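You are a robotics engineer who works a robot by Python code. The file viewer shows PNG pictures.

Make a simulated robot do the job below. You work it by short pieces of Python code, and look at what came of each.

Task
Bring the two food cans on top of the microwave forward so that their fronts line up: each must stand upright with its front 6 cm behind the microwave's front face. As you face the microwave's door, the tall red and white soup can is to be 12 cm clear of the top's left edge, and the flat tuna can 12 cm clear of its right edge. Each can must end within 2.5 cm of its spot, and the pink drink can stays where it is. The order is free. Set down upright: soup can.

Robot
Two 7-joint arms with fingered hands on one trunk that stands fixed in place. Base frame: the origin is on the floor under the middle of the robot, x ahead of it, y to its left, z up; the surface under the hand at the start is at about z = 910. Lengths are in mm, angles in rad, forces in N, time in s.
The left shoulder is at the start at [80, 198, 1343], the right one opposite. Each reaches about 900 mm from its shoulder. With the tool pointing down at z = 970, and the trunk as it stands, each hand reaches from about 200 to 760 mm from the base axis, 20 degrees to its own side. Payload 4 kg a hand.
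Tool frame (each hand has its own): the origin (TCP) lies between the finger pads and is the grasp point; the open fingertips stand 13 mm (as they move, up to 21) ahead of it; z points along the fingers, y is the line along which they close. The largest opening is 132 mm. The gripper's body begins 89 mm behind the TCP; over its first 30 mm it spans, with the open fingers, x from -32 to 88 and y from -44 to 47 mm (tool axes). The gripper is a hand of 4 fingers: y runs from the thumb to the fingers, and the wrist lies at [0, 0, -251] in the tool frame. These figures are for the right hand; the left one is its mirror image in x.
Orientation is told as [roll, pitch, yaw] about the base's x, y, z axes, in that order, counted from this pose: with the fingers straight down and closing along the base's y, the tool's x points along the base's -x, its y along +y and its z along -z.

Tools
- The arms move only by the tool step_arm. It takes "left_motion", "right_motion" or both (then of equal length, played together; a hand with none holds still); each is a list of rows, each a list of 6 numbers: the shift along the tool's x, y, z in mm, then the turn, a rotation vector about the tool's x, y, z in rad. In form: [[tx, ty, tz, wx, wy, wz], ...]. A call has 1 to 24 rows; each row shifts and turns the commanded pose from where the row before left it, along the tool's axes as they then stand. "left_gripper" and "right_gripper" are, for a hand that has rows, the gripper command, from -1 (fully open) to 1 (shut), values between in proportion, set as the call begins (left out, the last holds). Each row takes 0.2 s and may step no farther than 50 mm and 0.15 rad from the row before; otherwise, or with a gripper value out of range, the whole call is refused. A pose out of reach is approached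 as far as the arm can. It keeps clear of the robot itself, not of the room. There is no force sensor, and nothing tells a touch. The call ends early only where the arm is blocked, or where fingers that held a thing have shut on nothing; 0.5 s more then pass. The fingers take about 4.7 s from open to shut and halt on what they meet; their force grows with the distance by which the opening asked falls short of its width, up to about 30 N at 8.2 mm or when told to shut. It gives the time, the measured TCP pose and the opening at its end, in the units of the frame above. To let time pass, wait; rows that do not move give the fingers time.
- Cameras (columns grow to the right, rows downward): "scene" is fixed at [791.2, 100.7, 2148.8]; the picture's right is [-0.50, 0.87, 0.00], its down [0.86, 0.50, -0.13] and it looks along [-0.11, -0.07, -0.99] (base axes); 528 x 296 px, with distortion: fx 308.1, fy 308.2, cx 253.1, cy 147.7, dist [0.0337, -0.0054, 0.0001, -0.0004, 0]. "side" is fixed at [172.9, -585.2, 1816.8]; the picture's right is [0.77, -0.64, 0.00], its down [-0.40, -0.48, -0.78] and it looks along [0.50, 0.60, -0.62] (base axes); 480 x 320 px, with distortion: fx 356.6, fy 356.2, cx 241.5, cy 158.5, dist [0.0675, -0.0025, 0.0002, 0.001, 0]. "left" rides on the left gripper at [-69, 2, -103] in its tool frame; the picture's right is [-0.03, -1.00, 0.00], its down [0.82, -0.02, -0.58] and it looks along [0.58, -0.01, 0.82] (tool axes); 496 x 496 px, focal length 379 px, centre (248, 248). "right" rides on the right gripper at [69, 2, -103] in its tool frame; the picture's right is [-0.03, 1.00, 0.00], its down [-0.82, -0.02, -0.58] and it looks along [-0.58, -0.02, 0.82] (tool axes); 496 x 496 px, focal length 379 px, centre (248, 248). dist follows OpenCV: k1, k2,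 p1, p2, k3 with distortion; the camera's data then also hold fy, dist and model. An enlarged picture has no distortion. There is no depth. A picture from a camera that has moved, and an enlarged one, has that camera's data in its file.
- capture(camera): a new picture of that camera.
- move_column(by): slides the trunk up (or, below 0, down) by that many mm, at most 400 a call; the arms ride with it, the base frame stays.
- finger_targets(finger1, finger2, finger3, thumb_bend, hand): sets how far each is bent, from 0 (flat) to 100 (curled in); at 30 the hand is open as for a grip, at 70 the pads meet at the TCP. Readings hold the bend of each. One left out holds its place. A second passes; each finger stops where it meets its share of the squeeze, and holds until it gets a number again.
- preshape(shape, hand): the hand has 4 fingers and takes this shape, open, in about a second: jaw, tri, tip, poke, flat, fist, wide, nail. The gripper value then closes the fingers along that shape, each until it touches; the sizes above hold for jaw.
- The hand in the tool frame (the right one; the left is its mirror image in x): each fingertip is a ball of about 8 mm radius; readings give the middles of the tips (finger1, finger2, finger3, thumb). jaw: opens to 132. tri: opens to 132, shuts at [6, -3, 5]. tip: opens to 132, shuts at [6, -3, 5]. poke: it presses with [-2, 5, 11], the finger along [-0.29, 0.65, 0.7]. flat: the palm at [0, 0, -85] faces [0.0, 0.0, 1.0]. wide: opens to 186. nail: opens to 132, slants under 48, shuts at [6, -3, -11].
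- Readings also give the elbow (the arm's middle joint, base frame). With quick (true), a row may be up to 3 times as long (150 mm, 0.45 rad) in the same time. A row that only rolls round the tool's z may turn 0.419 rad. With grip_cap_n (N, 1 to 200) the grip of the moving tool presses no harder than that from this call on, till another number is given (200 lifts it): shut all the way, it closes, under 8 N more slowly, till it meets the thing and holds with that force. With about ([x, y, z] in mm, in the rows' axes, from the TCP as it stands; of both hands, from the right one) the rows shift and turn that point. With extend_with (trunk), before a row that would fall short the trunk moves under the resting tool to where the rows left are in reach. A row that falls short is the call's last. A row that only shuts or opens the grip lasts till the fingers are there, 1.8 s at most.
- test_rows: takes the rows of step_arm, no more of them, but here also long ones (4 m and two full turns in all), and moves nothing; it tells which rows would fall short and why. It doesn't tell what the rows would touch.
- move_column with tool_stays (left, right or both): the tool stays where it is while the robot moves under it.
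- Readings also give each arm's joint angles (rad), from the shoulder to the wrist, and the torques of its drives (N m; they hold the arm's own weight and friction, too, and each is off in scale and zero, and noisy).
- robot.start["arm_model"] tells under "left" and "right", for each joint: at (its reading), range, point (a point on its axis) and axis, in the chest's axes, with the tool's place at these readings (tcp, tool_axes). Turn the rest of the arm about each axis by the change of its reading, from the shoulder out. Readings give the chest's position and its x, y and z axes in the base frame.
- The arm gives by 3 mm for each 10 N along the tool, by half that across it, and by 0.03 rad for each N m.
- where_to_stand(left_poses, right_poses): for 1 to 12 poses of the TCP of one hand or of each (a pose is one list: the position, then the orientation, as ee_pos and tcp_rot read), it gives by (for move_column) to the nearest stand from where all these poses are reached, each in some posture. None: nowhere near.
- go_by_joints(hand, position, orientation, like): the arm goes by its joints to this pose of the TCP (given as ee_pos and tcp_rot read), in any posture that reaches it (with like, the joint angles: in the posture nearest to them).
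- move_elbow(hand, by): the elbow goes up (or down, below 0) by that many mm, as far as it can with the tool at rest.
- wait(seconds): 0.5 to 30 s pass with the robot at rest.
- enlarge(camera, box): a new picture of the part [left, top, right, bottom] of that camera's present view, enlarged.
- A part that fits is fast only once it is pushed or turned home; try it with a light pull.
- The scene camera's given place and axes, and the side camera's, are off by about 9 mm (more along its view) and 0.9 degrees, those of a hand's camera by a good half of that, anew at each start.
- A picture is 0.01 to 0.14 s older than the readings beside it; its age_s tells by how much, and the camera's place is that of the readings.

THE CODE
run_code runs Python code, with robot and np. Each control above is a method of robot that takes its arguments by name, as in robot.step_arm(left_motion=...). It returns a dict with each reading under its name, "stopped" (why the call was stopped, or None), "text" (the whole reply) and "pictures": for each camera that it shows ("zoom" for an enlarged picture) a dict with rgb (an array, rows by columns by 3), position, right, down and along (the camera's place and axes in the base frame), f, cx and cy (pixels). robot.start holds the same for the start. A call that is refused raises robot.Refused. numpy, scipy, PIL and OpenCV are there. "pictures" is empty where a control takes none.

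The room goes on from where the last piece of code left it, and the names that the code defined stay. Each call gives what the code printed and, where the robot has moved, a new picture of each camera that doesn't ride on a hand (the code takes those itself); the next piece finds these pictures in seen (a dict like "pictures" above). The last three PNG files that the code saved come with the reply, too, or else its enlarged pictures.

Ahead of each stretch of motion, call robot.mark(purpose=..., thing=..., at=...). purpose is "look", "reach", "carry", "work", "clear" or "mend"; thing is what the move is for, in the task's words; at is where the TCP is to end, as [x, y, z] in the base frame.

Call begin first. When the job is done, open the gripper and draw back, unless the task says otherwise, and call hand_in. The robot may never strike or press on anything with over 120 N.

Request:
begin()

```text
The code runs in /workdir/runs/start0.
clock: 0.0
left_ee_pos: [682.1, 195.5, 1283.7]
left_tcp_rot: [-0.002, 0.002, 0.001]
left_opening: 132.0
left_shape: jaw
left_bend: [30.0, 30.0, 30.0, 30.0]
left_fingertips: [[-18.3, 73.9, 4.5], [18.2, 73.7, 5.3], [18.4, -74.5, 5.1], [-17.8, -74.1, 4.8]]
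left_joint angles: [0.0, 1.529, 0.469, 0.021, 1.983, 2.71, -2.73]
left_joint torques: [0.38, 20.48, 10.9, 5.5, -0.03, 0.07, -0.06]
left_elbow: [384.2, 198.3, 1438.2]
right_ee_pos: [644.9, -403.1, 1102.6]
right_tcp_rot: [0.003, 0.001, -0.001]
right_opening: 131.9
right_shape: jaw
right_bend: [30.0, 30.0, 30.0, 30.0]
right_fingertips: [[18.6, 73.2, 4.8], [-18.6, 74.2, 5.5], [-18.3, -74.0, 4.7], [18.2, -73.7, 5.6]]
right_joint angles: [0.353, 0.934, 0.503, 0.588, 1.974, 2.723, 0.051]
right_joint torques: [0.19, 18.95, 12.87, 4.61, 0.0, -0.15, 0.01]
right_elbow: [366.9, -303.8, 1254.5]
trunk travel left (down, up): [-752.0, 88.0]
chest position: [5.4, -1.1, 1340.8]
chest axes: [[1.0, 0.0, -0.004], [0.0, 1.0, 0.0007], [0.004, -0.0007, 1.0]]
at 0 s; pictures: scene, side
```

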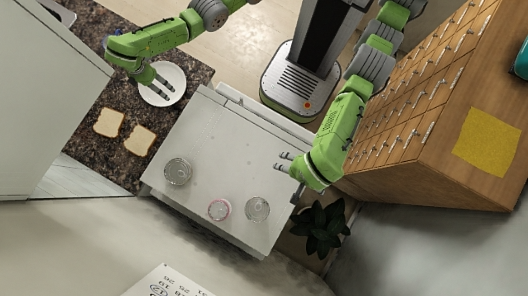

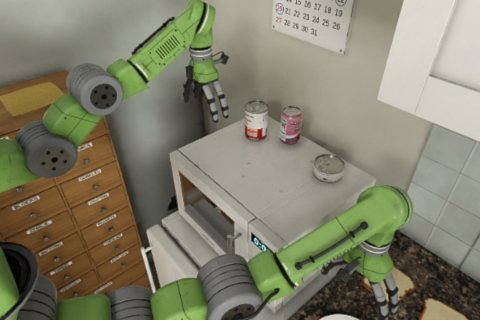

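```python
import numpy as np, cv2
from PIL import Image
print(robot.start.keys())
for k,v in robot.start['pictures'].items():
    print(k,{a:b for a,b in v.items() if a!='rgb'})
print(robot.start['arm_model'])
z1=robot.enlarge(camera='scene',box=[120,70,330,280])
z2=robot.enlarge(camera='side',box=[150,80,400,290])
for z in (z1,z2):
    p=z['pictures']['zoom']; print(p['rgb'].shape,{a:b for a,b in p.items() if a!='rgb'})
```

```text
dict_keys(['stopped', 'text', 'clock', 'left_ee_pos', 'left_tcp_rot', 'left_opening', 'left_shape', 'left_bend', 'left_fingertips', 'left_joint angles', 'left_joint torques', 'left_elbow', 'right_ee_pos', 'right_tcp_rot', 'right_opening', 'right_shape', 'right_bend', 'right_fingertips', 'right_joint angles', 'right_joint torques', 'right_elbow', 'trunk travel left (down, up)', 'chest position', 'chest axes', 'pictures', 'arm_model'])
scene {'position': array([ 791.2,  100.7, 2148.8]), 'right': array([-0.5011,  0.8654,  0.    ]), 'down': array([ 0.8578,  0.4967, -0.1322]), 'along': array([-0.1144, -0.0662, -0.9912]), 'f': 308.1, 'cx': 253.1, 'cy': 147.7, 'fy': 308.2, 'dist': array([ 0.0337, -0.0054,  0.0001, -0.0004,  0.    ]), 'model': 'radial', 'age_s': 0.061}
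right {'position': array([ 575.4, -402.9, 1206.3]), 'right': array([0.0252, 0.9997, 0.0017]), 'down': array([ 0.8151, -0.0216,  0.5789]), 'along': array([ 0.5788, -0.0132, -0.8154]), 'f': 378.8, 'cx': 248.0, 'cy': 248.0, 'age_s': 0.038}
left {'position': array([ 752.2,  198. , 1387.2]), 'right': array([ 0.0252, -0.9997, -0.0013]), 'down': array([-0.8159, -0.0213,  0.5777]), 'along': array([-0.5777, -0.0136, -0.8162]), 'f': 378.8, 'cx': 248.0, 'cy': 248.0, 'age_s': 0.024}
side {'position': array([ 172.9, -585.2, 1816.8]), 'right': array([ 0.7696, -0.6385,  0.    ]), 'down': array([-0.3972, -0.4788, -0.783 ]), 'along': array([ 0.4999,  0.6026, -0.6221]), 'f': 356.6, 'cx': 241.5, 'cy': 158.5, 'fy': 356.2, 'dist': array([ 0.0675, -0.0025,  0.0002,  0.001 ,  0.    ]), 'model': 'radial', 'age_s': 0.106}
{'left': {'at': [0.0, 1.52891, 0.46932, 0.02147, 1.98287, 2.71137, -2.72952], 'range': [[-1.8675, 1.8675], [-1.15192, 2.16421], [-0.45379, 1.65806], [0.03491, 2.56563], [-2.86234, 2.86234], [-2.86234, 2.86234], [-3.00197, 3.00197]], 'point': [[74.2, 198.5, 100.4], [74.6, 198.5, 0.3], [242.4, 198.5, -6.1], [379.9, 198.5, 96.9], [483.5, 198.5, 107.2], [670.1, 198.6, 198.0], [670.5, 198.5, 128.0]], 'axis': [[-0.004, 0.0007, 1.0], [-0.0001, -1.0, 0.0007], [-0.0001, -1.0, 0.0007], [-0.0001, -1.0, 0.0007], [-0.8992, -0.0003, -0.4375], [-0.7969, 0.3471, 0.4945], [-0.0068, 0.0008, 1.0]], 'slides': [False, False, False, False, False, False, False], 'tcp': [671.8, 198.4, -53.4], 'tool_axes': [[-1.0, -0.0001, -0.0068], [-0.0001, 1.0, -0.0008], [0.0068, -0.0008, -1.0]]}, 'right': {'at': [0.35221, 0.93462, 0.50265, 0.5873, 1.97379, 2.72341, 0.05009], 'range': [[-1.8675, 1.8675], [-1.15192, 2.16421], [-0.45379, 1.65806], [0.03491, 2.56563], [-2.86234, 2.86234], [-2.86234, 2.86234], [-3.00197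, 3.00197]], 'point': [[74.2, -196.5, 100.6], [74.6, -196.6, 0.6], [201.8, -243.3, -98.7], [362.5, -302.3, -84.6], [459.6, -338.1, -73.8], [634.3, -402.3, 17.9], [634.9, -402.4, -52.1]], 'axis': [[0.004, -0.0007, -1.0], [-0.345, -0.9386, -0.0007], [-0.345, -0.9386, -0.0007], [-0.345, -0.9386, -0.0007], [0.8418, -0.3098, 0.442], [0.8689, 0.0428, -0.4932], [0.0081, -0.0005, -1.0]], 'slides': [False, False, False, False, False, False, False], 'tcp': [636.3, -402.4, -233.4], 'tool_axes': [[-1.0, 0.0004, -0.0081], [0.0004, 1.0, -0.0005], [0.0081, -0.0005, -1.0]]}}
(296, 528, 3) {'position': array([ 791.2,  100.7, 2148.8]), 'right': array([-0.5011,  0.8654,  0.    ]), 'down': array([ 0.8578,  0.4967, -0.1322]), 'along': array([-0.1144, -0.0662, -0.9912]), 'f': 437.0, 'cx': 303.3, 'cy': 109.8, 'age_s': 0.061}
(320, 480, 3) {'position': array([ 172.9, -585.2, 1816.8]), 'right': array([ 0.7696, -0.6385,  0.    ]), 'down': array([-0.3972, -0.4788, -0.783 ]), 'along': array([ 0.4999,  0.6026, -0.6221]), 'f': 547.0, 'cx': 190.0, 'cy': 120.0, 'age_s': 0.106}
at 0 s; pictures: 002_zoom.png, 003_zoom.png
```

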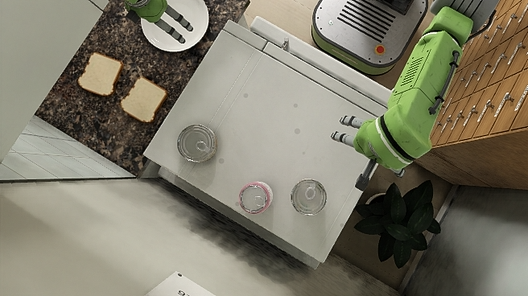

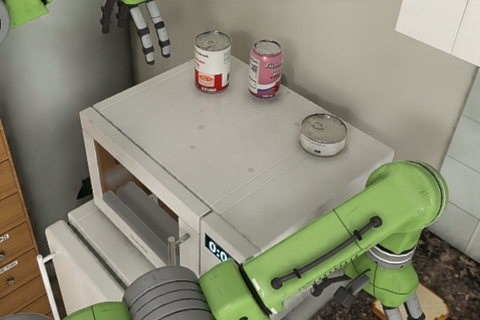

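```python
def info(p): return {a:b for a,b in p.items() if a!='rgb'}
def save(p,name,s=1):
    im=p['rgb'] if isinstance(p,dict) else p
    if s!=1: im=cv2.resize(im,None,fx=s,fy=s,interpolation=cv2.INTER_CUBIC)
    Image.fromarray(im).save(name)
L0=robot.capture(camera='left')['pictures']['left']
R0=robot.capture(camera='right')['pictures']['right']
save(L0,'L0.png',2);save(R0,'R0.png',2)
def mosaic(cam,box,S,tile):
    # undistorted virtual picture, S times enlarged
    base=robot.capture(camera=cam)['pictures'][cam]
    f=base['f']*S
    W=int((box[2]-box[0])*S);H=int((box[3]-box[1])*S)
    cx=(base['cx']-box[0])*S; cy=(base['cy']-box[1])*S
    acc=np.zeros((H,W,3));wt=np.zeros((H,W))
    bh,bw=base['rgb'].shape[:2]
    tw,th=tile
    xs=np.linspace(box[0],box[2]-tw,max(1,int(np.ceil((box[2]-box[0]-tw)/(tw*0.85)))+1))
    ys=np.linspace(box[1],box[3]-th,max(1,int(np.ceil((box[3]-box[1]-th)/(th*0.85)))+1))
    for x in xs:
        for y in ys:
            p=robot.enlarge(camera=cam,box=[int(x),int(y),int(x)+tw,int(y)+th])['pictures']['zoom']
            k=f/p['f']
            M=np.array([[k,0,cx-k*p['cx']],[0,k,cy-k*p['cy']]])
            h,w=p['rgb'].shape[:2]
            ww=np.minimum.outer(np.minimum(np.arange(h),np.arange(h)[::-1]),np.minimum(np.arange(w),np.arange(w)[::-1])).astype(np.float32)
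            a=cv2.warpAffine(p['rgb'].astype(np.float32),M,(W,H),flags=cv2.INTER_CUBIC)
            b=cv2.warpAffine(ww,M,(W,H))
            acc+=a*b[...,None];wt+=b
    out=dict(info(p));out.update(f=f,cx=cx,cy=cy,rgb=np.clip(acc/np.maximum(wt,1e-6)[...,None],0,255).astype(np.uint8))
    return out
```

```text
at 0 s; pictures: L0.png, R0.png
```

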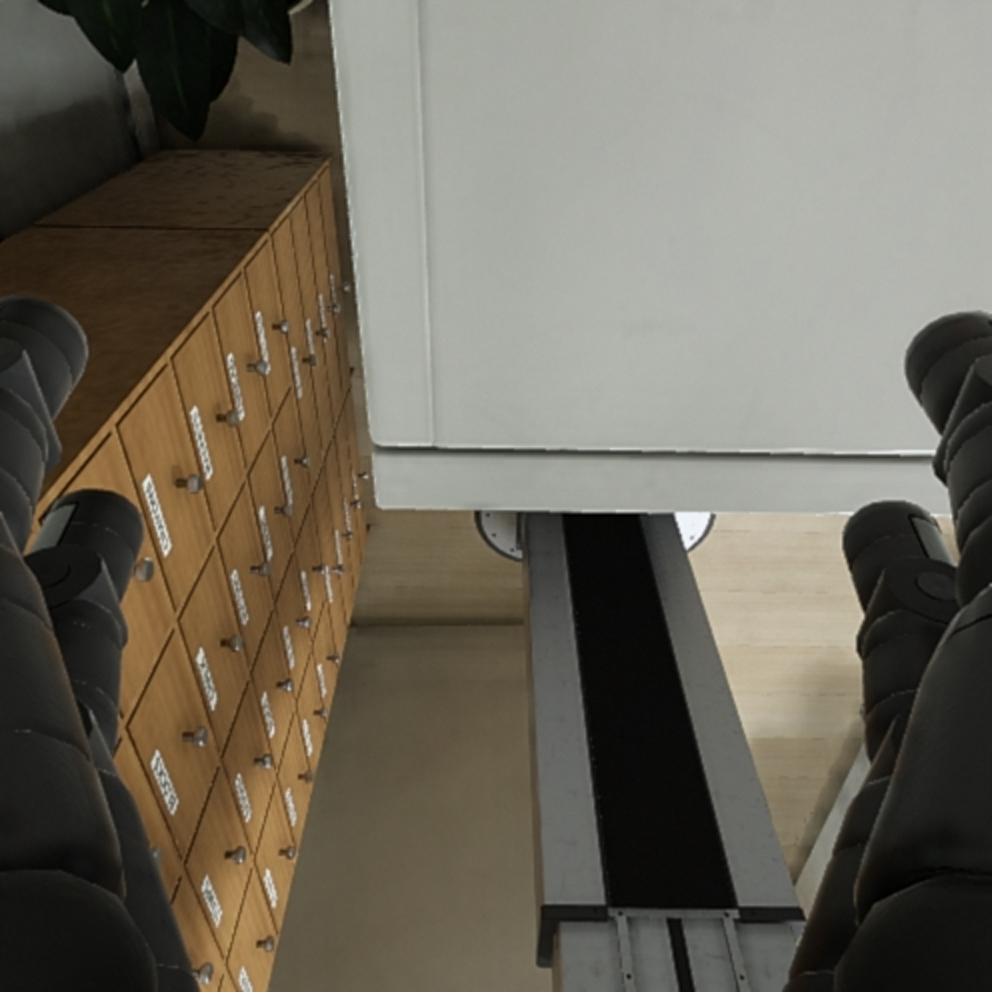

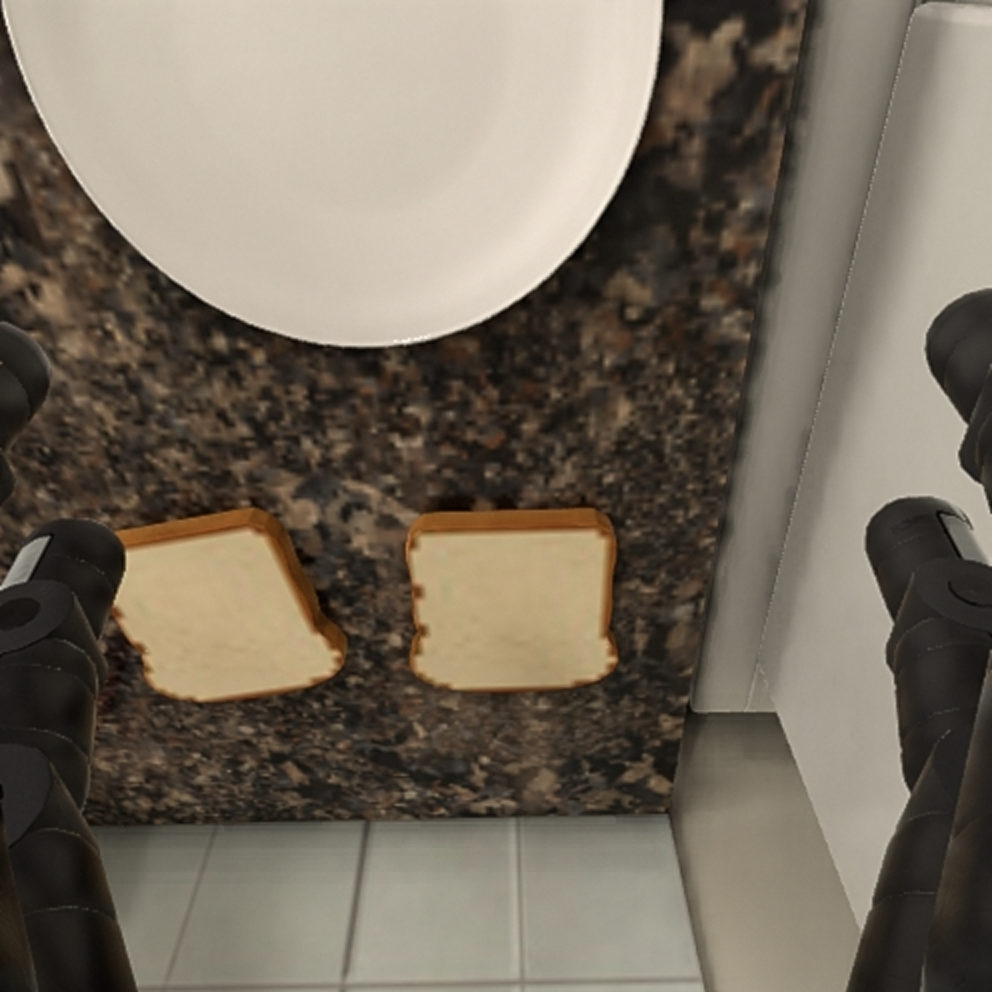

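```python
MS=mosaic('scene',[125,70,345,275],5,(106,59))
MD=mosaic('side',[155,50,395,270],5,(96,64))
save(MS,'MS.png');save(MD,'MD.png')
print(info(MS),info(MD))
```

```text
{'position': array([ 791.2,  100.7, 2148.8]), 'right': array([-0.5011,  0.8654,  0.    ]), 'down': array([ 0.8578,  0.4967, -0.1322]), 'along': array([-0.1144, -0.0662, -0.9912]), 'f': 1540.5, 'cx': 640.5, 'cy': 388.49999999999994, 'age_s': 0.061} {'position': array([ 172.9, -585.2, 1816.8]), 'right': array([ 0.7696, -0.6385,  0.    ]), 'down': array([-0.3972, -0.4788, -0.783 ]), 'along': array([ 0.4999,  0.6026, -0.6221]), 'f': 1783.0, 'cx': 432.5, 'cy': 542.5, 'age_s': 0.106}
at 0 s; pictures: MS.png, MD.png
```

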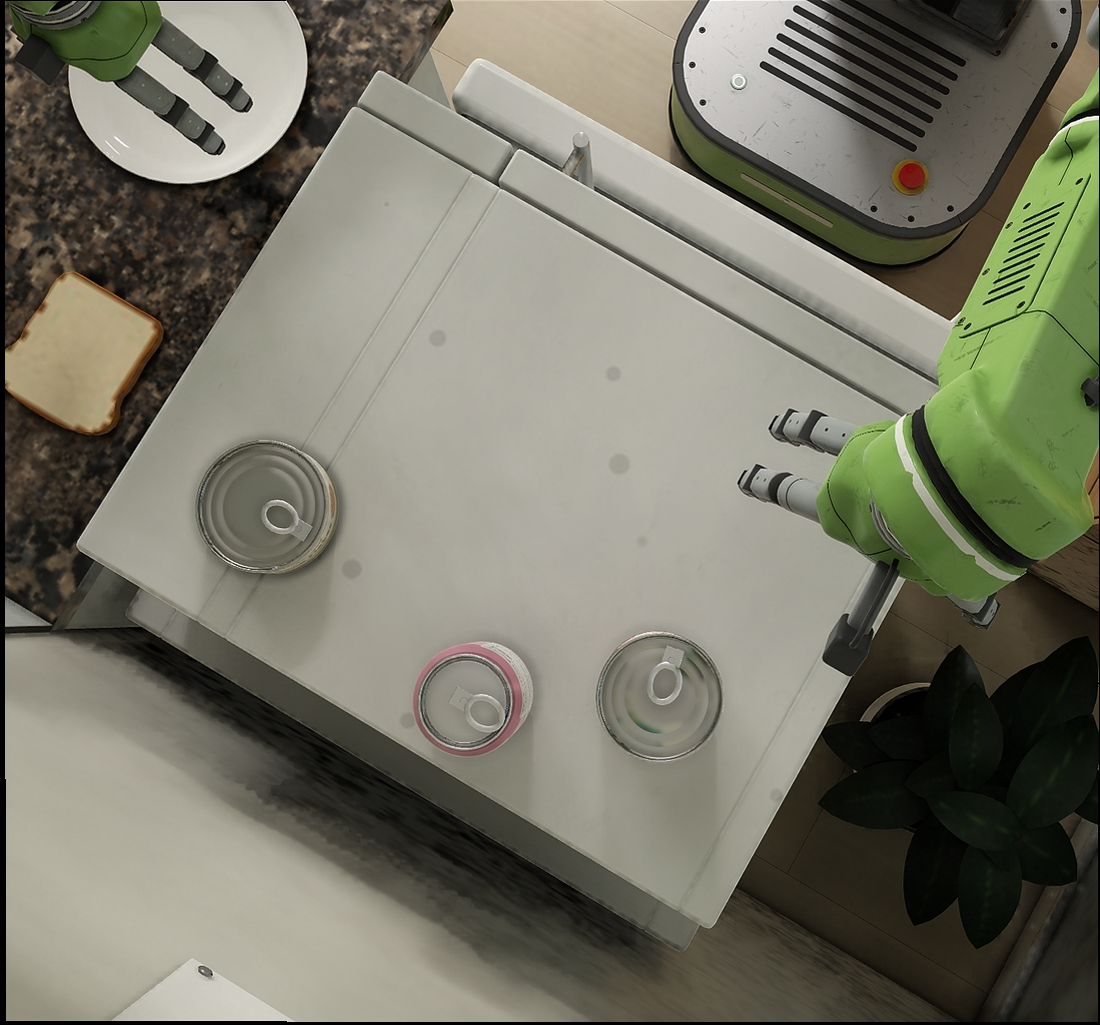

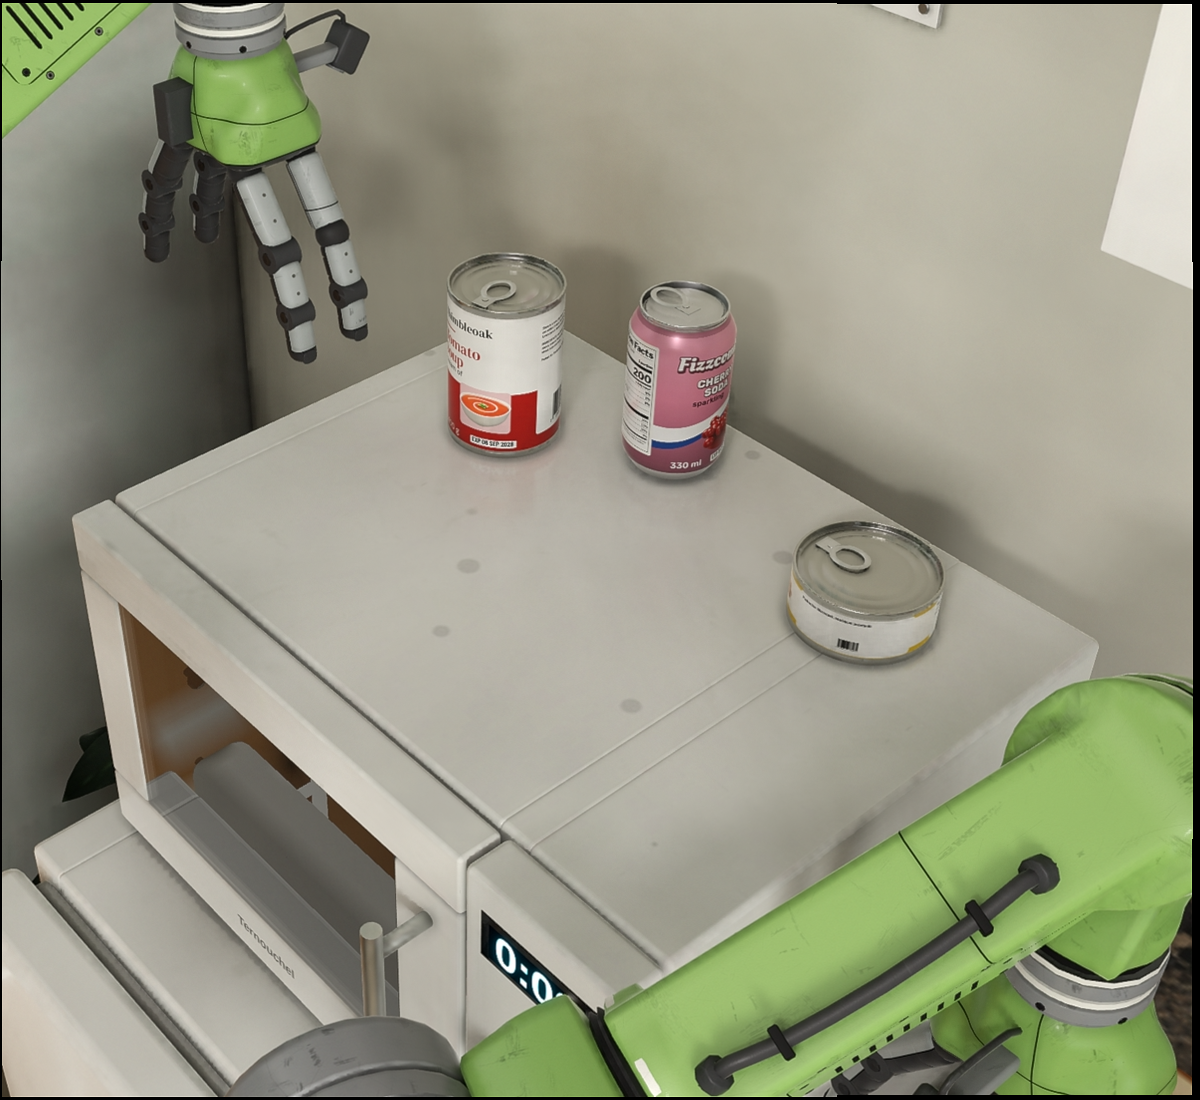

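```python
from scipy.spatial.transform import Rotation as Rot
from scipy.optimize import least_squares
R0m=np.diag([-1.,1,-1])
def Rtool(rpy): return Rot.from_euler('xyz',rpy).as_matrix()@R0m
def camR(p): 
    M=np.array([p['right'],p['down'],p['along']]).T
    u,s,vt=np.linalg.svd(M); return u@vt
def corr(p,d):
    R=camR(p); return np.array(p['position'])+R@d[:3], R@Rot.from_rotvec(d[3:]).as_matrix()
def proj(p,X,d=np.zeros(6)):
    c,R=corr(p,d); q=(np.asarray(X,float)-c)@R
    return np.stack([p['cx']+p['f']*q[...,0]/q[...,2],p['cy']+p['f']*q[...,1]/q[...,2]],-1)
def ray(p,uv,d=np.zeros(6)):
    c,R=corr(p,d); v=R@np.array([(uv[0]-p['cx'])/p['f'],(uv[1]-p['cy'])/p['f'],1]); return c,v/np.linalg.norm(v)
def onz(p,uv,z,d=np.zeros(6)):
    c,v=ray(p,uv,d); return c+v*(z-c[2])/v[2]
def tri(obs):
    A=np.zeros((3,3));b=np.zeros(3)
    for o in obs:
        c,v=ray(*o);P=np.eye(3)-np.outer(v,v);A+=P;b+=P@c
    return np.linalg.solve(A,b)
st=robot.start
def tips(r,h): return np.array(r[h+'_ee_pos'])+np.array(r[h+'_fingertips'])@Rtool(r[h+'_tcp_rot']).T
np.set_printoptions(precision=1,suppress=True)
for h in('left','right'):
    T=tips(st,h);print(T,proj(MS,T),proj(MD,T))
print(proj(L0,tips(st,'left'))*2,proj(R0,tips(st,'right'))*2)
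pts={'A':((437,338),(631,706)),'B':((613,373),(441,631)),'C':((619,463),(468,566)),'D':((642,541),(471,511)),'E':((351,568),(783,557)),'F':((407,721),(752,455)),'G':((776,795),(430,353)),'H':((387,203),(654,844)),'BR':((77,545),(1098,641)),'DR':((517,150),(463,862)),'HT':((581,138),(371,930)),'soup':((659,697),(507,284)),'pink':((465,703),(685,305)),'tuna':((263,506),(868,568))}
for k,(a,b) in pts.items():
    X=tri([(MS,a),(MD,b)]);print(k,X,proj(MS,X)-a,proj(MD,X)-b)
print(tri([(L0,(189,254)),(MD,(73,516))]),tri([(L0,(186.5,222)),(MD,(116,497))]))
Z1=robot.enlarge(camera='left',box=[160,180,260,280])['pictures']['zoom']
Z2=robot.enlarge(camera='side',box=[340,256,436,320])['pictures']['zoom']
save(Z1,'Z1.png',2);save(Z2,'Z2.png',2);print(proj(Z2,tips(st,'right'))*2)
```

```text
[[ 700.3  269.4 1279. ]
 [ 663.8  269.2 1278.3]
 [ 663.8  121.  1278.8]
 [ 700.   121.4 1279. ]] [[ 983.   604.6]
 [1013.2  547.6]
 [ 783.7  416.2]
 [ 753.   471.6]] [[208.7 226. ]
 [159.5 245.5]
 [302.9 344.2]
 [353.2 322. ]]
[[ 626.4 -329.9 1098. ]
 [ 663.6 -328.9 1097.3]
 [ 663.1 -477.1 1097.7]
 [ 626.6 -476.8 1096.8]] [[230.2  82.4]
 [203.6 127.5]
 [ 27.2  25.6]
 [ 56.  -16.2]] [[ 833.1 1103.4]
 [ 882.8 1059.6]
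 [1158.  1287.6]
 [1107.  1341.4]]
[[ 27.4 355.9]
 [ 96.8 537.8]
 [899.6 556.1]
 [973.9 380.3]] [[976.7 348.7]
 [910.5 535.1]
 [106.5 551.1]
 [ 36.4 369.3]]
A [ 713.6 -103.1 1132.1] [-2.2  0.6] [-2.7  0. ]
B [ 674.1   11.5 1131.9] [-0.3  0.1] [-0.3 -0. ]
C [ 724.1   45.5 1133.3] [ 0. -0.] [0. 0.]
D [ 760.6   84.6 1134.4] [ 0.6 -0.2] [0.7 0. ]
E [ 872.5  -72.4 1136.9] [-2.5  0.6] [-2.7  0.2]
F [ 937.2   10.7 1137.5] [-1.2  0.3] [-1.2  0.1]
G [ 857.3  240.6 1136. ] [ 1.8 -0.6] [1.7 0.1]
H [ 651.7 -181.3 1130.5] [-3.5  0.8] [-4.7  0. ]
BR [ 951.1 -237.5 1136.6] [-6.7  1. ] [-7.6  1. ]
DR [ 573.6 -124.5 1123.9] [-1.8  0.6] [-2.6 -0.1]
HT [ 533.   -99.1 1078.1] [-1.3  0.5] [-1.9 -0.1]
soup [ 836.3  139.9 1245. ] [ 1.1 -0.4] [1. 0.]
pink [ 895.5   44.4 1251.1] [-1.   0.3] [-1.   0.1]
tuna [ 865.1 -135.9 1172. ] [-4.3  0.9] [-4.9  0.4]
[ 565.5  242.3 1133.2] [ 596.7  242.1 1133.3]
[[-156.3  170.9]
 [ -56.    82.3]
 [ 500.   542.9]
 [ 396.9  651.6]]
at 0 s; pictures: Z1.png, Z2.png
```

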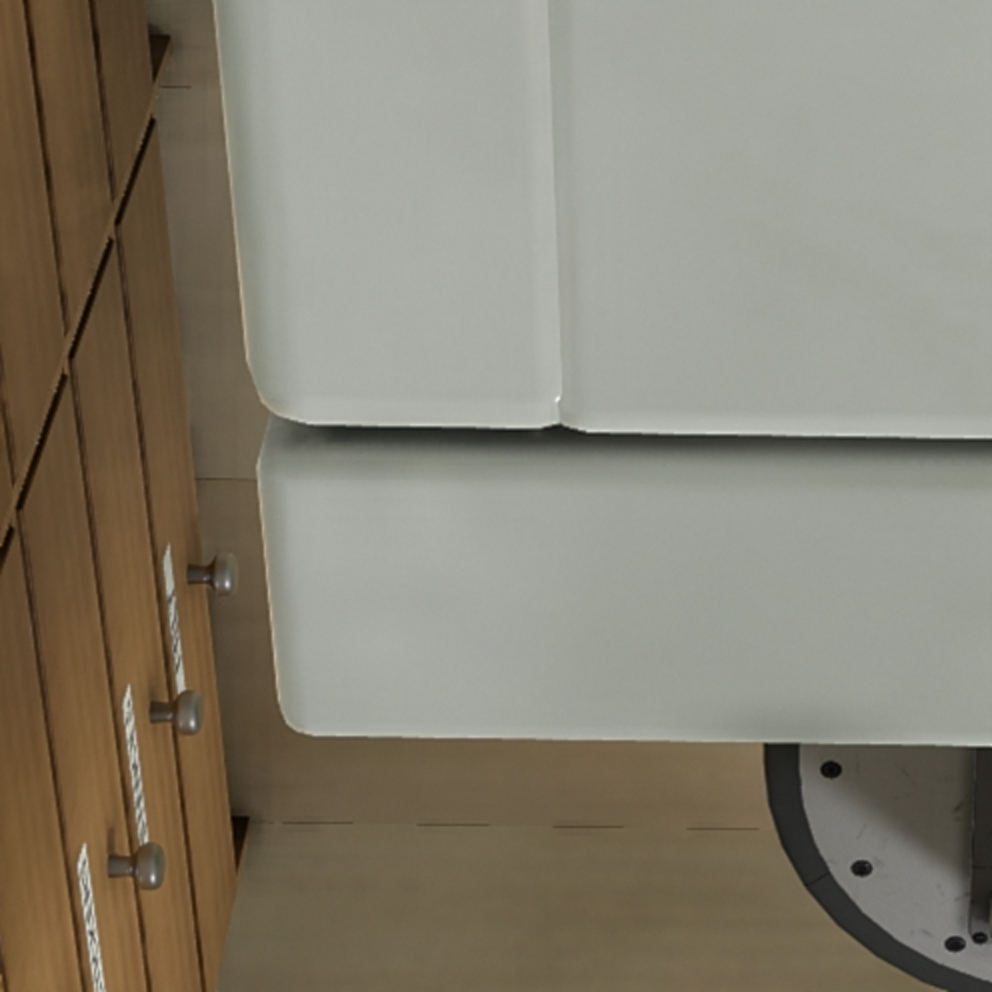

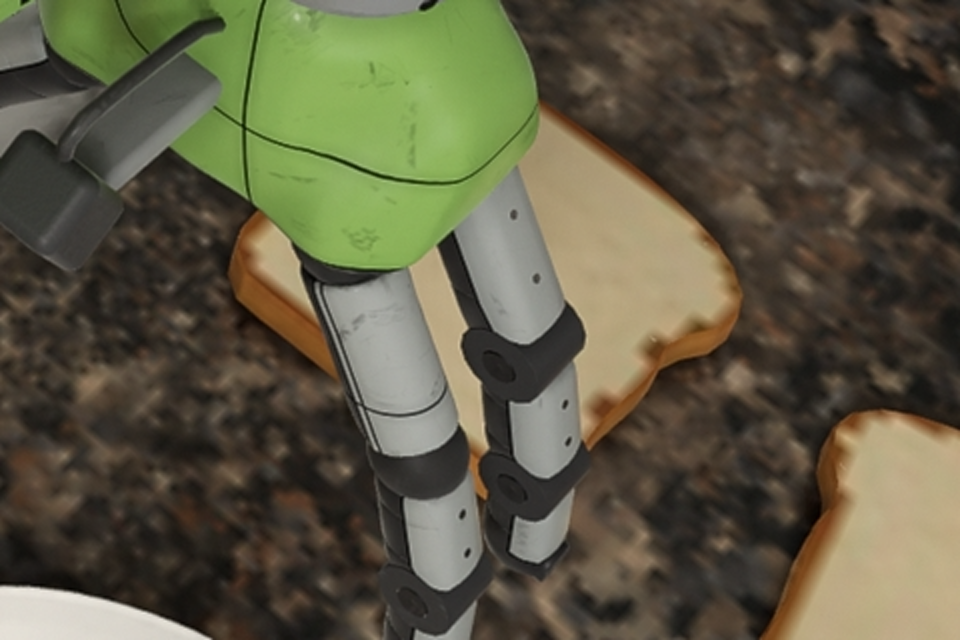

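```python
TL=tips(st,'left');TR=tips(st,'right')
cams={'S':MS,'D':MD,'L':L0,'Z2':Z2,'Z1':Z1}
ci={'S':0,'D':1,'Z2':1,'L':2,'Z1':2}
known=[('S',TL[0],(981,616),3),('S',TL[2],(780,427),3),('S',TL[3],(749,481),3),('S',TR[0],(240,101),3),('S',TR[1],(212,144),3),
('D',TL[0],(206,229),3),('D',TL[1],(156,248),3),('D',TL[2],(302,348),3),('D',TL[3],(354,326),3),('Z2',TR[2],(518/2,542/2),4),
('L',TL[0],(28/2,355/2),4),('L',TL[1],(95/2,536/2),4),('L',TL[2],(890/2,549/2),4),('L',TL[3],(963/2,370/2),4)]
free={k:[('S',a),('D',b)] for k,(a,b) in pts.items()}
free['FL']=[('Z1',(290/2,725/2)),('D',(75,516))]
free['BL']=[('Z1',(262/2,405/2)),('D',(118,497))]
free['SL']=[('Z1',(559/2,420/2)),('D',(135,513))]
free['S1']=[('S',(473,174)),('D',(531,849))]
free['S2']=[('S',(499,188)),('D',(502,825))]
flat=list('ABCDEFGH')+['SL','S1','S2']
keys=list(free)
def res(x):
    d=x[:18].reshape(3,6);zt=x[18];P=x[19:].reshape(-1,3);r=[]
    for i,s in enumerate((1,1,.55)):
        r+=list(d[i]/np.array([5,5,8,.009,.009,.009])/s)
    for c,X,uv,s in known: r+=list((proj(cams[c],X,d[ci[c]])-uv)/s)
    for k,X in zip(keys,P):
        for c,uv in free[k]: r+=list((proj(cams[c],X,d[ci[c]])-uv)/(1 if k in flat else 2.5)/(3 if c=='Z1' else 1))
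        if k in flat: r.append((X[2]-zt)/.4)
    return np.array(r)
x0=np.r_[np.zeros(18),1133,np.ravel([tri([(cams[c],uv) for c,uv in free[k]]) for k in keys])]
sol=least_squares(res,x0,x_scale='jac');x=sol.x
dS,dD,dL=x[:18].reshape(3,6);ZT=x[18]
cov=np.linalg.inv(sol.jac.T@sol.jac)
print(sol.cost,ZT,np.sqrt(np.diag(cov))[18:22]);print(x[:18].reshape(3,6)*[1,1,1,1000,1000,1000])
for k,X in zip(keys,x[19:].reshape(-1,3)):print(k,X)
for n,uv in dict(FR=(378,70),BR=(76,545),BLft=(711,929),front1=(517,149),front2=(935,383),left=(850,680),right=(220,320)).items(): print(n,onz(MS,uv,ZT-1,dS))
for uv in[(378,508),(940,515),(329,0),(369,430)]:print(onz(L0,np.array(uv)/2,ZT-1,dL))
```

```text
15.167721829747421 1138.5462811178613 [1.1 0.9 0.8 1.1]
[[  2.    2.  -14.7   9.5  -2.8  -3. ]
 [ -0.6  -5.    2.7  -3.9  -0.3  12.2]
 [  0.8   0.8  -1.3  -4.5   1.    1.5]]
A [ 707.8 -107.4 1138.6]
B [ 668.8    7.3 1138.7]
C [ 719.1   41.5 1138.7]
D [ 756.    81.  1138.7]
E [ 868.3  -76.1 1138.7]
F [ 933.8    7.4 1138.5]
G [ 853.9  237.9 1138.5]
H [ 645.4 -185.6 1138.7]
BR [ 947.1 -241.8 1137.8]
DR [ 567.3 -129.2 1134.9]
HT [ 526.7 -104.  1090.9]
soup [ 833.6  137.3 1246.7]
pink [ 893.1   41.5 1251.4]
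tuna [ 860.7 -140.  1174.6]
FL [ 566.6  240.8 1137.5]
BL [ 597.7  240.9 1137.2]
SL [ 596.9  217.9 1138.3]
S1 [ 597.4 -146.6 1138.2]
S2 [ 596.9 -125.5 1138.4]
FR [ 567.2 -241.3 1137.5]
BR [ 947.4 -242.3 1137.5]
BLft [ 947.4  243.6 1137.5]
front1 [ 567.2 -128.9 1137.5]
front2 [ 565.2  197.6 1137.5]
left [ 765.5  244.  1137.5]
right [ 771.1 -241.3 1137.5]
[ 565.6  241.2 1137.5]
[ 567.6    8.2 1137.5]
[ 740.9  243.2 1137.5]
[ 602.8  242.2 1137.5]
at 0 s; pictures: none, as the robot has not moved
```

```python
def circ(c,r,z,n=180):
    t=np.linspace(0,2*np.pi,n);return np.c_[c[0]+r*np.cos(t),c[1]+r*np.sin(t),np.full(n,z)]
def overlay(p,d,curves,name,box=None,s=2):
    im=cv2.resize(p['rgb'],None,fx=s,fy=s,interpolation=cv2.INTER_CUBIC)
    for C in curves:
        uv=(proj(p,C,d)+.5)*s-.5
        cv2.polylines(im,[np.round(uv*16).astype(np.int32)],False,(0,255,255),1,cv2.LINE_AA,4)
    if box: im=im[box[1]*s:box[3]*s,box[0]*s:box[2]*s]
    Image.fromarray(im).save(name)
cans={'soup':((833.6,137.3),37,108),'tuna':((860.7,-140),42.5,37),'pink':((893.1,41.5),33,114)}
cv=[circ(c,r,ZT+z) for c,r,h in cans.values() for z in(0,h)]
overlay(MS,dS,cv,'o1.png',[170,410,760,790]);overlay(MD,dD,cv,'o2.png',[420,230,980,700])
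Z=robot.enlarge(camera='side',box=[240,0,480,160])['pictures']['zoom'];save(Z,'o3.png',2)
```

```text
at 0 s; pictures: o1.png, o2.png, o3.png
```

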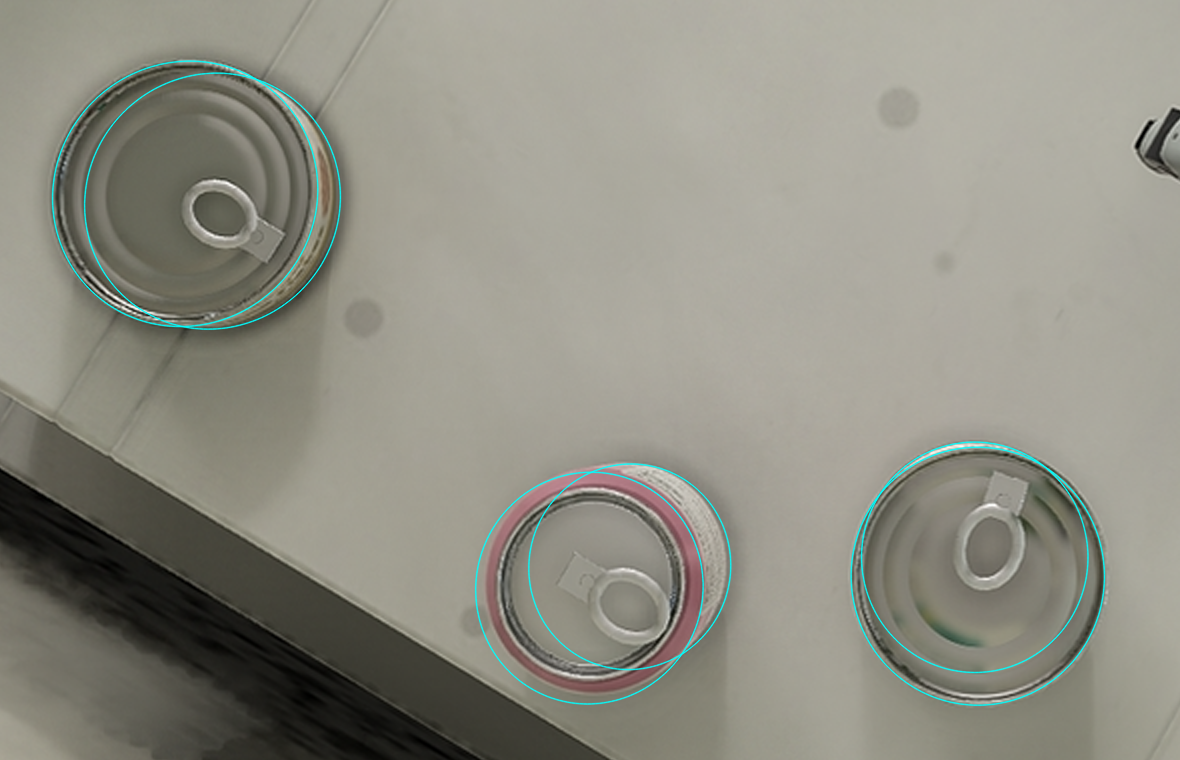

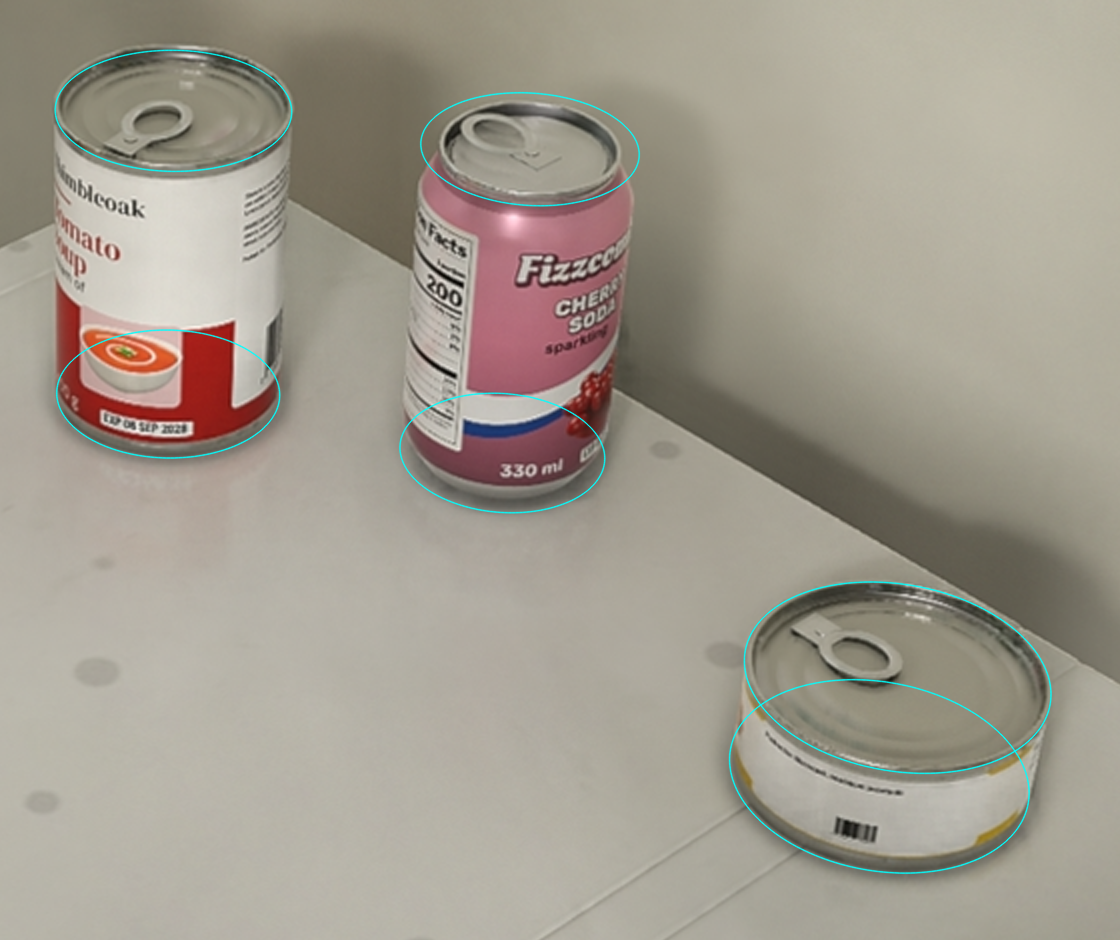

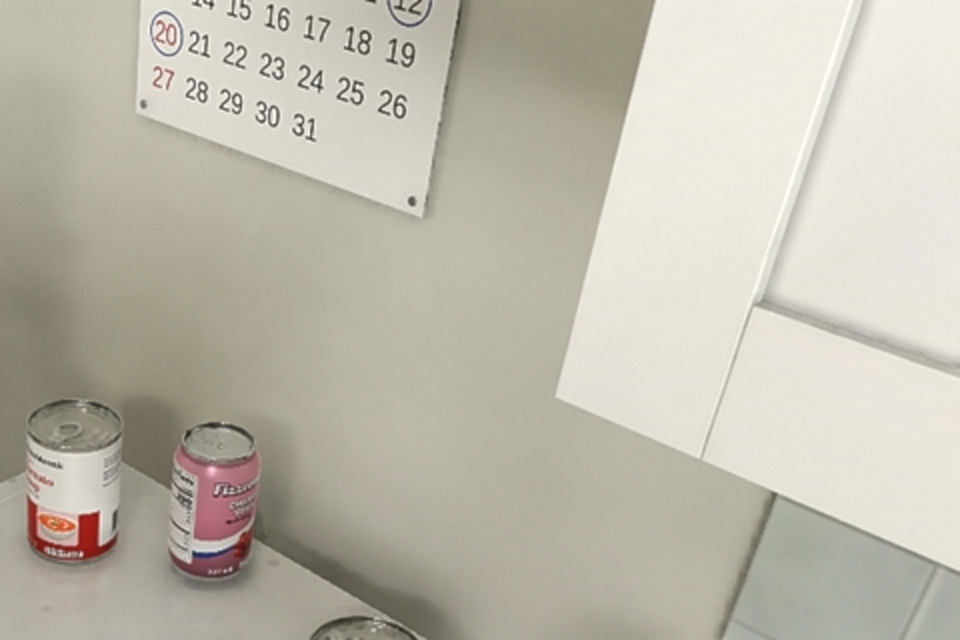

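```python
Zc=robot.enlarge(camera='scene',box=[0,0,200,220])['pictures']['zoom'];save(Zc,'c1.png',2)
Zd=Z
def rows_to(p0,Ra,poses):
    rows=[];p=np.array(p0,float);R=Ra
    for q,Q in poses:
        rows.append([float(v) for v in np.r_[R.T@(np.array(q)-p),Rot.from_matrix(R.T@Q).as_rotvec()]]);p=np.array(q,float);R=Q
    return rows
def Rg(tilt,yaw): return Rtool([0,-np.radians(tilt),np.radians(yaw)])
print(np.round(Rg(40,0)*100))
for t in(33,35,37,40):
    r=robot.test_rows(right_motion=rows_to(st['right_ee_pos'],Rtool(st['right_tcp_rot']),[((645,-380,1200),Rg(10,0)),((760,-150,1240),Rg(t,4)),((858,-140,1163),Rg(t,4))]))
    print(t,r['text'])
for t,y in((40,-15),(45,-15),(50,-20),(60,-20)):
    r=robot.test_rows(left_motion=rows_to(st['left_ee_pos'],Rtool(st['left_tcp_rot']),[((760,160,1280),Rg(t,y)),((831,138,1215),Rg(t,y)),((661,87,1215),Rg(t,y)),((580,120,1290),Rg(t,y))]))
    print(t,y,r['text'])
```

```text
[[-77.   0.  64.]
 [  0. 100.   0.]
 [-64.   0. -77.]]
33 every row is in reach
right fingertips at the last pose, as now bent (base frame): [[838.0, -67.0, 1150.0], [868.0, -64.0, 1170.0], [879.0, -212.0, 1170.0], [849.0, -214.0, 1151.0]]
35 every row is in reach
right fingertips at the last pose, as now bent (base frame): [[839.0, -67.0, 1150.0], [868.0, -64.0, 1171.0], [878.0, -212.0, 1171.0], [849.0, -214.0, 1150.0]]
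37 every row is in reach
right fingertips at the last pose, as now bent (base frame): [[839.0, -66.0, 1150.0], [868.0, -64.0, 1171.0], [878.0, -212.0, 1172.0], [850.0, -214.0, 1150.0]]
40 every row is in reach
right fingertips at the last pose, as now bent (base frame): [[840.0, -66.0, 1149.0], [867.0, -64.0, 1172.0], [878.0, -212.0, 1173.0], [850.0, -214.0, 1149.0]]
40 -15 every row is in reach
left fingertips at the last pose, as now bent (base frame): [[612.0, 189.0, 1298.0], [586.0, 196.0, 1275.0], [547.0, 53.0, 1274.0], [574.0, 46.0, 1297.0]]
45 -15 every row is in reach
left fingertips at the last pose, as now bent (base frame): [[612.0, 189.0, 1299.0], [587.0, 196.0, 1274.0], [549.0, 53.0, 1274.0], [573.0, 46.0, 1299.0]]
50 -20 left hand would fall short: row 2 (row 2: joint 5 at its end (1 is at the shoulder); short by 13.0 mm and 0.0 rad; another posture of the arm reaches the last pose; with extend_with the robot looks for a place from which the rows are in reach)
left fingertips at the last pose, as now bent (base frame): [[617.0, 186.0, 1301.0], [595.0, 194.0, 1273.0], [544.0, 55.0, 1273.0], [566.0, 47.0, 1300.0]]
60 -20 left hand would fall short: row 1, 2, 3 (row 1: joint 5 at its end (1 is at the shoulder); short by 3.0 mm and 0.035 rad; another posture of the arm reaches the last pose; with extend_with the robot looks for a place from which the rows are in reach)
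left fingertips at the last pose, as now bent (base frame): [[615.0, 187.0, 1303.0], [598.0, 193.0, 1272.0], [547.0, 54.0, 1272.0], [564.0, 48.0, 1303.0]]
at 0 s; pictures: scene, side, c1.png
```

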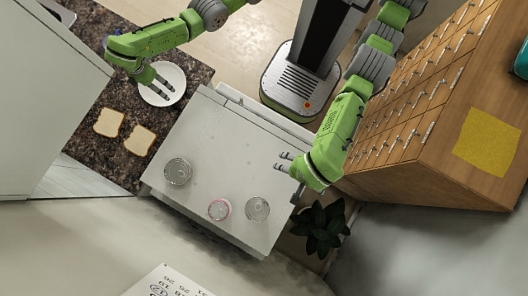

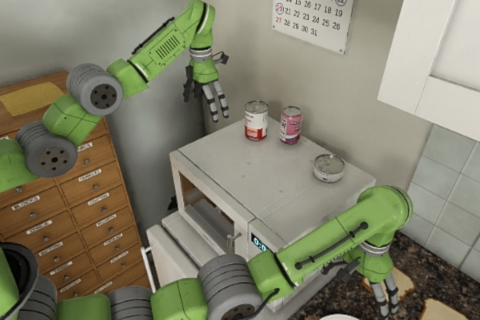

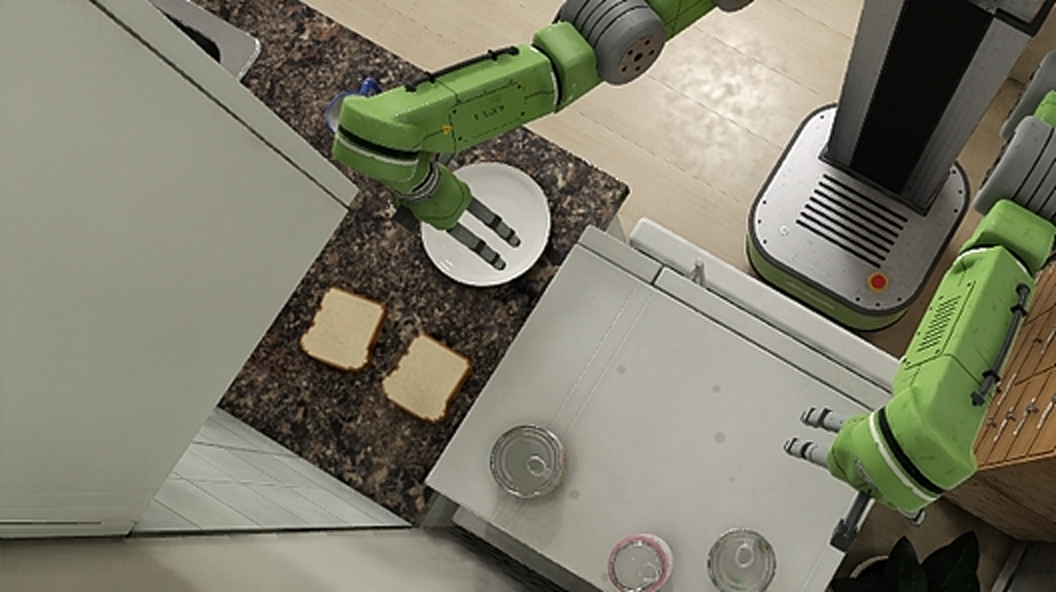

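```python
X=tri([(Zc,(179,95),dS),(Zd,(278.5,198.5),dD)]);print('cabinet corner',X,proj(Zc,X,dS),proj(Zd,X,dD))
print('wall',tri([(MS,(205,972),dS),(Zd,(206,100.5),dD)]))
from scipy.spatial.transform import Slerp
from scipy.special import comb
def bez(P,n,ease=True):
    P=np.array(P,float);k=len(P)-1;t=np.linspace(0,1,400)
    C=sum(comb(k,i)*((1-t)**(k-i)*t**i)[:,None]*P[i] for i in range(k+1))
    s=np.r_[0,np.cumsum(np.linalg.norm(np.diff(C,axis=0),axis=1))];s/=s[-1]
    u=np.arange(1,n+1)/n
    if ease: u=0.25*u+0.75*(u*u*(3-2*u))
    return np.c_[[np.interp(u,s,C[:,j]) for j in range(3)]].T,u
def path(P,Ra,Rb,n,rot_end=1.0,ease=True):
    C,u=bez(P,n,ease);sl=Slerp([0,1],Rot.from_matrix([Ra,Rb]))
    return [(c,sl(min(1,w/rot_end)).as_matrix()) for c,w in zip(C,u)]
def clear(poses,opening,names=('soup','pink','tuna')):
    # fingers as chains of balls
    h=opening/2+8;B=[]
    for sx in(-18,18):
        for sy in(-1,1):
            for (y,z,r) in((h,5,9),(h+3,-10,11),(h+6,-25,12),(h+3,-45,12),(max(h-5,55),-60,13),(45,-85,13)):B.append((sx,sy*y,z,r))
    for sx in(-30,0,30):B.append((sx,0,-90,5))
    B=np.array(B);out={}
    for nme in names:
        c,r,hh=cans[nme];m=1e9
        for p,R in poses:
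            W=p+B[:,:3]@R.T
            dr=np.linalg.norm(W[:,:2]-c,axis=1)-r;dz=W[:,2]-(ZT+hh)
            d=np.where(dz>0,np.hypot(np.maximum(dr,0),dz),dr)-B[:,3];m=min(m,d.min())
        out[nme]=round(m,1)
    return out
cans={'soup':((833.6,137.3),37,110),'tuna':((860.7,-140),42,37),'pink':((893.1,41.5),33,115)}
AM=st['arm_model']
def fk(h,q):
    m=AM[h];T=np.eye(4);P=[]
    for a,p,q0,qi in zip(m['axis'],m['point'],m['at'],q):
        P.append((T@np.r_[p,1])[:3])
        R=Rot.from_rotvec(np.array(a)/np.linalg.norm(a)*(qi-q0)).as_matrix();M=np.eye(4);M[:3,:3]=R;M[:3,3]=np.array(p)-R@p;T=T@M
    return (T@np.r_[m['tcp'],1])[:3],T[:3,:3]@np.array(m['tool_axes']).T,np.array(P)
def ik(h,p,R,q0,chest=np.array([9.5,-1.5,1337])):
    lo,hi=np.array(AM[h]['range']).T
    def f(q):
        a,b,_=fk(h,q);return np.r_[a+chest-p,300*Rot.from_matrix(b.T@R).as_rotvec(),1*(q-q0)]
    s=least_squares(f,np.clip(q0,lo+1e-3,hi-1e-3),bounds=(lo,hi));return s.x,np.linalg.norm(s.fun[:6])
for t,y in((35,-15),(40,-10),(40,-15),(40,-20),(45,-15)):
    R=Rg(t,y);G=np.array([833.6,137.3,ZT+72])-5*R[:,2]
    print(t,y,G,clear([(G,R)],132),clear([(G,R)],104))
    for p in(G,G+[-170,-51,0]):
        q,e=ik('left',p,R,np.array(st['left_joint angles']));print('   ',np.round(q,2).tolist(),round(e,2))
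for t,y in((30,4),(32,4),(34,4),(36,4)):
    R=Rg(t,y);G=np.array([860.7,-140,ZT+21])-5*R[:,2]
    q,e=ik('right',G,R,np.array(st['right_joint angles']));print(t,G,np.round(q,2).tolist(),round(e,2))
    print(robot.test_rows(right_motion=rows_to(st['right_ee_pos'],Rtool(st['right_tcp_rot']),[((645,-380,1200),Rg(10,0)),((760,-150,1240),R),(G,R)]))['text'])
```

```text
cabinet corner [ 719.  -301.9 1499.4] [178.4  95. ] [277.5 198.7]
wall [1044.3   10.6 1407.4]
35 -15 [ 830.8  138.  1214.6] {'soup': np.float64(29.2), 'pink': np.float64(25.6), 'tuna': np.float64(159.7)} {'soup': np.float64(15.3), 'pink': np.float64(27.7), 'tuna': np.float64(172.2)}
    [-0.04, 1.17, 0.35, 0.56, 2.71, 1.79, -2.33] 0.01
    [-0.16, 0.49, 0.81, 1.28, 2.14, 2.6, -2.69] 0.01
40 -10 [ 830.4  137.9 1214.4] {'soup': np.float64(29.1), 'pink': np.float64(20.3), 'tuna': np.float64(159.3)} {'soup': np.float64(15.1), 'pink': np.float64(24.0), 'tuna': np.float64(172.2)}
    [-0.05, 1.02, 0.43, 0.7, 2.67, 1.77, -2.22] 0.01
    [-0.19, 0.46, 0.73, 1.44, 2.14, 2.51, -2.55] 0.01
40 -15 [ 830.5  138.1 1214.4] {'soup': np.float64(29.1), 'pink': np.float64(26.6), 'tuna': np.float64(160.4)} {'soup': np.float64(15.1), 'pink': np.float64(28.6), 'tuna': np.float64(172.8)}
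    [-0.03, 1.03, 0.43, 0.68, 2.74, 1.77, -2.31] 0.01
    [-0.16, 0.46, 0.73, 1.43, 2.22, 2.51, -2.61] 0.01
40 -20 [ 830.6  138.4 1214.4] {'soup': np.float64(29.1), 'pink': np.float64(33.0), 'tuna': np.float64(162.3)} {'soup': np.float64(15.1), 'pink': np.float64(33.5), 'tuna': np.float64(174.0)}
    [-0.01, 1.05, 0.42, 0.65, 2.81, 1.76, -2.41] 0.01
    [-0.13, 0.46, 0.73, 1.42, 2.3, 2.51, -2.68] 0.01
45 -15 [ 830.2  138.2 1214.1] {'soup': np.float64(29.0), 'pink': np.float64(27.6), 'tuna': np.float64(161.2)} {'soup': np.float64(15.0), 'pink': np.float64(29.6), 'tuna': np.float64(173.5)}
    [-0.02, 0.92, 0.47, 0.8, 2.79, 1.71, -2.29] 0.01
    [-0.16, 0.42, 0.67, 1.56, 2.32, 2.39, -2.52] 0.01
30 [ 858.2 -140.2 1163.9] [-0.08, 1.63, -0.21, 0.33, 2.72, 1.45, 1.16] 4.09
right hand would fall short: row 3 (row 3: the arm is stretched; short by 8.0 mm and 0.0 rad; no clear posture reaches the last pose from here; it does with the tool turned by [0.017, -0.262, 0.0] rad about the base axes; with extend_with the robot looks for a place from which the rows are in reach)
right fingertips at the last pose, as now bent (base frame): [[838.0, -67.0, 1152.0], [869.0, -64.0, 1170.0], [879.0, -212.0, 1170.0], [848.0, -214.0, 1152.0]]
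32 [ 858.1 -140.2 1163.8] [-0.08, 1.48, -0.07, 0.42, 2.7, 1.52, 1.13] 0.08
every row is in reach
right fingertips at the last pose, as now bent (base frame): [[838.0, -67.0, 1151.0], [868.0, -64.0, 1171.0], [879.0, -212.0, 1171.0], [848.0, -214.0, 1152.0]]
34 [ 857.9 -140.2 1163.7] [-0.08, 1.34, 0.04, 0.52, 2.68, 1.57, 1.11] 0.03
every row is in reach
right fingertips at the last pose, as now bent (base frame): [[838.0, -67.0, 1151.0], [868.0, -64.0, 1171.0], [879.0, -212.0, 1171.0], [849.0, -214.0, 1151.0]]
36 [ 857.8 -140.2 1163.6] [-0.08, 1.25, 0.1, 0.59, 2.67, 1.58, 1.11] 0.02
every row is in reach
right fingertips at the last pose, as now bent (base frame): [[839.0, -67.0, 1150.0], [868.0, -65.0, 1172.0], [878.0, -212.0, 1172.0], [849.0, -214.0, 1151.0]]
at 0 s; pictures: scene, side
```

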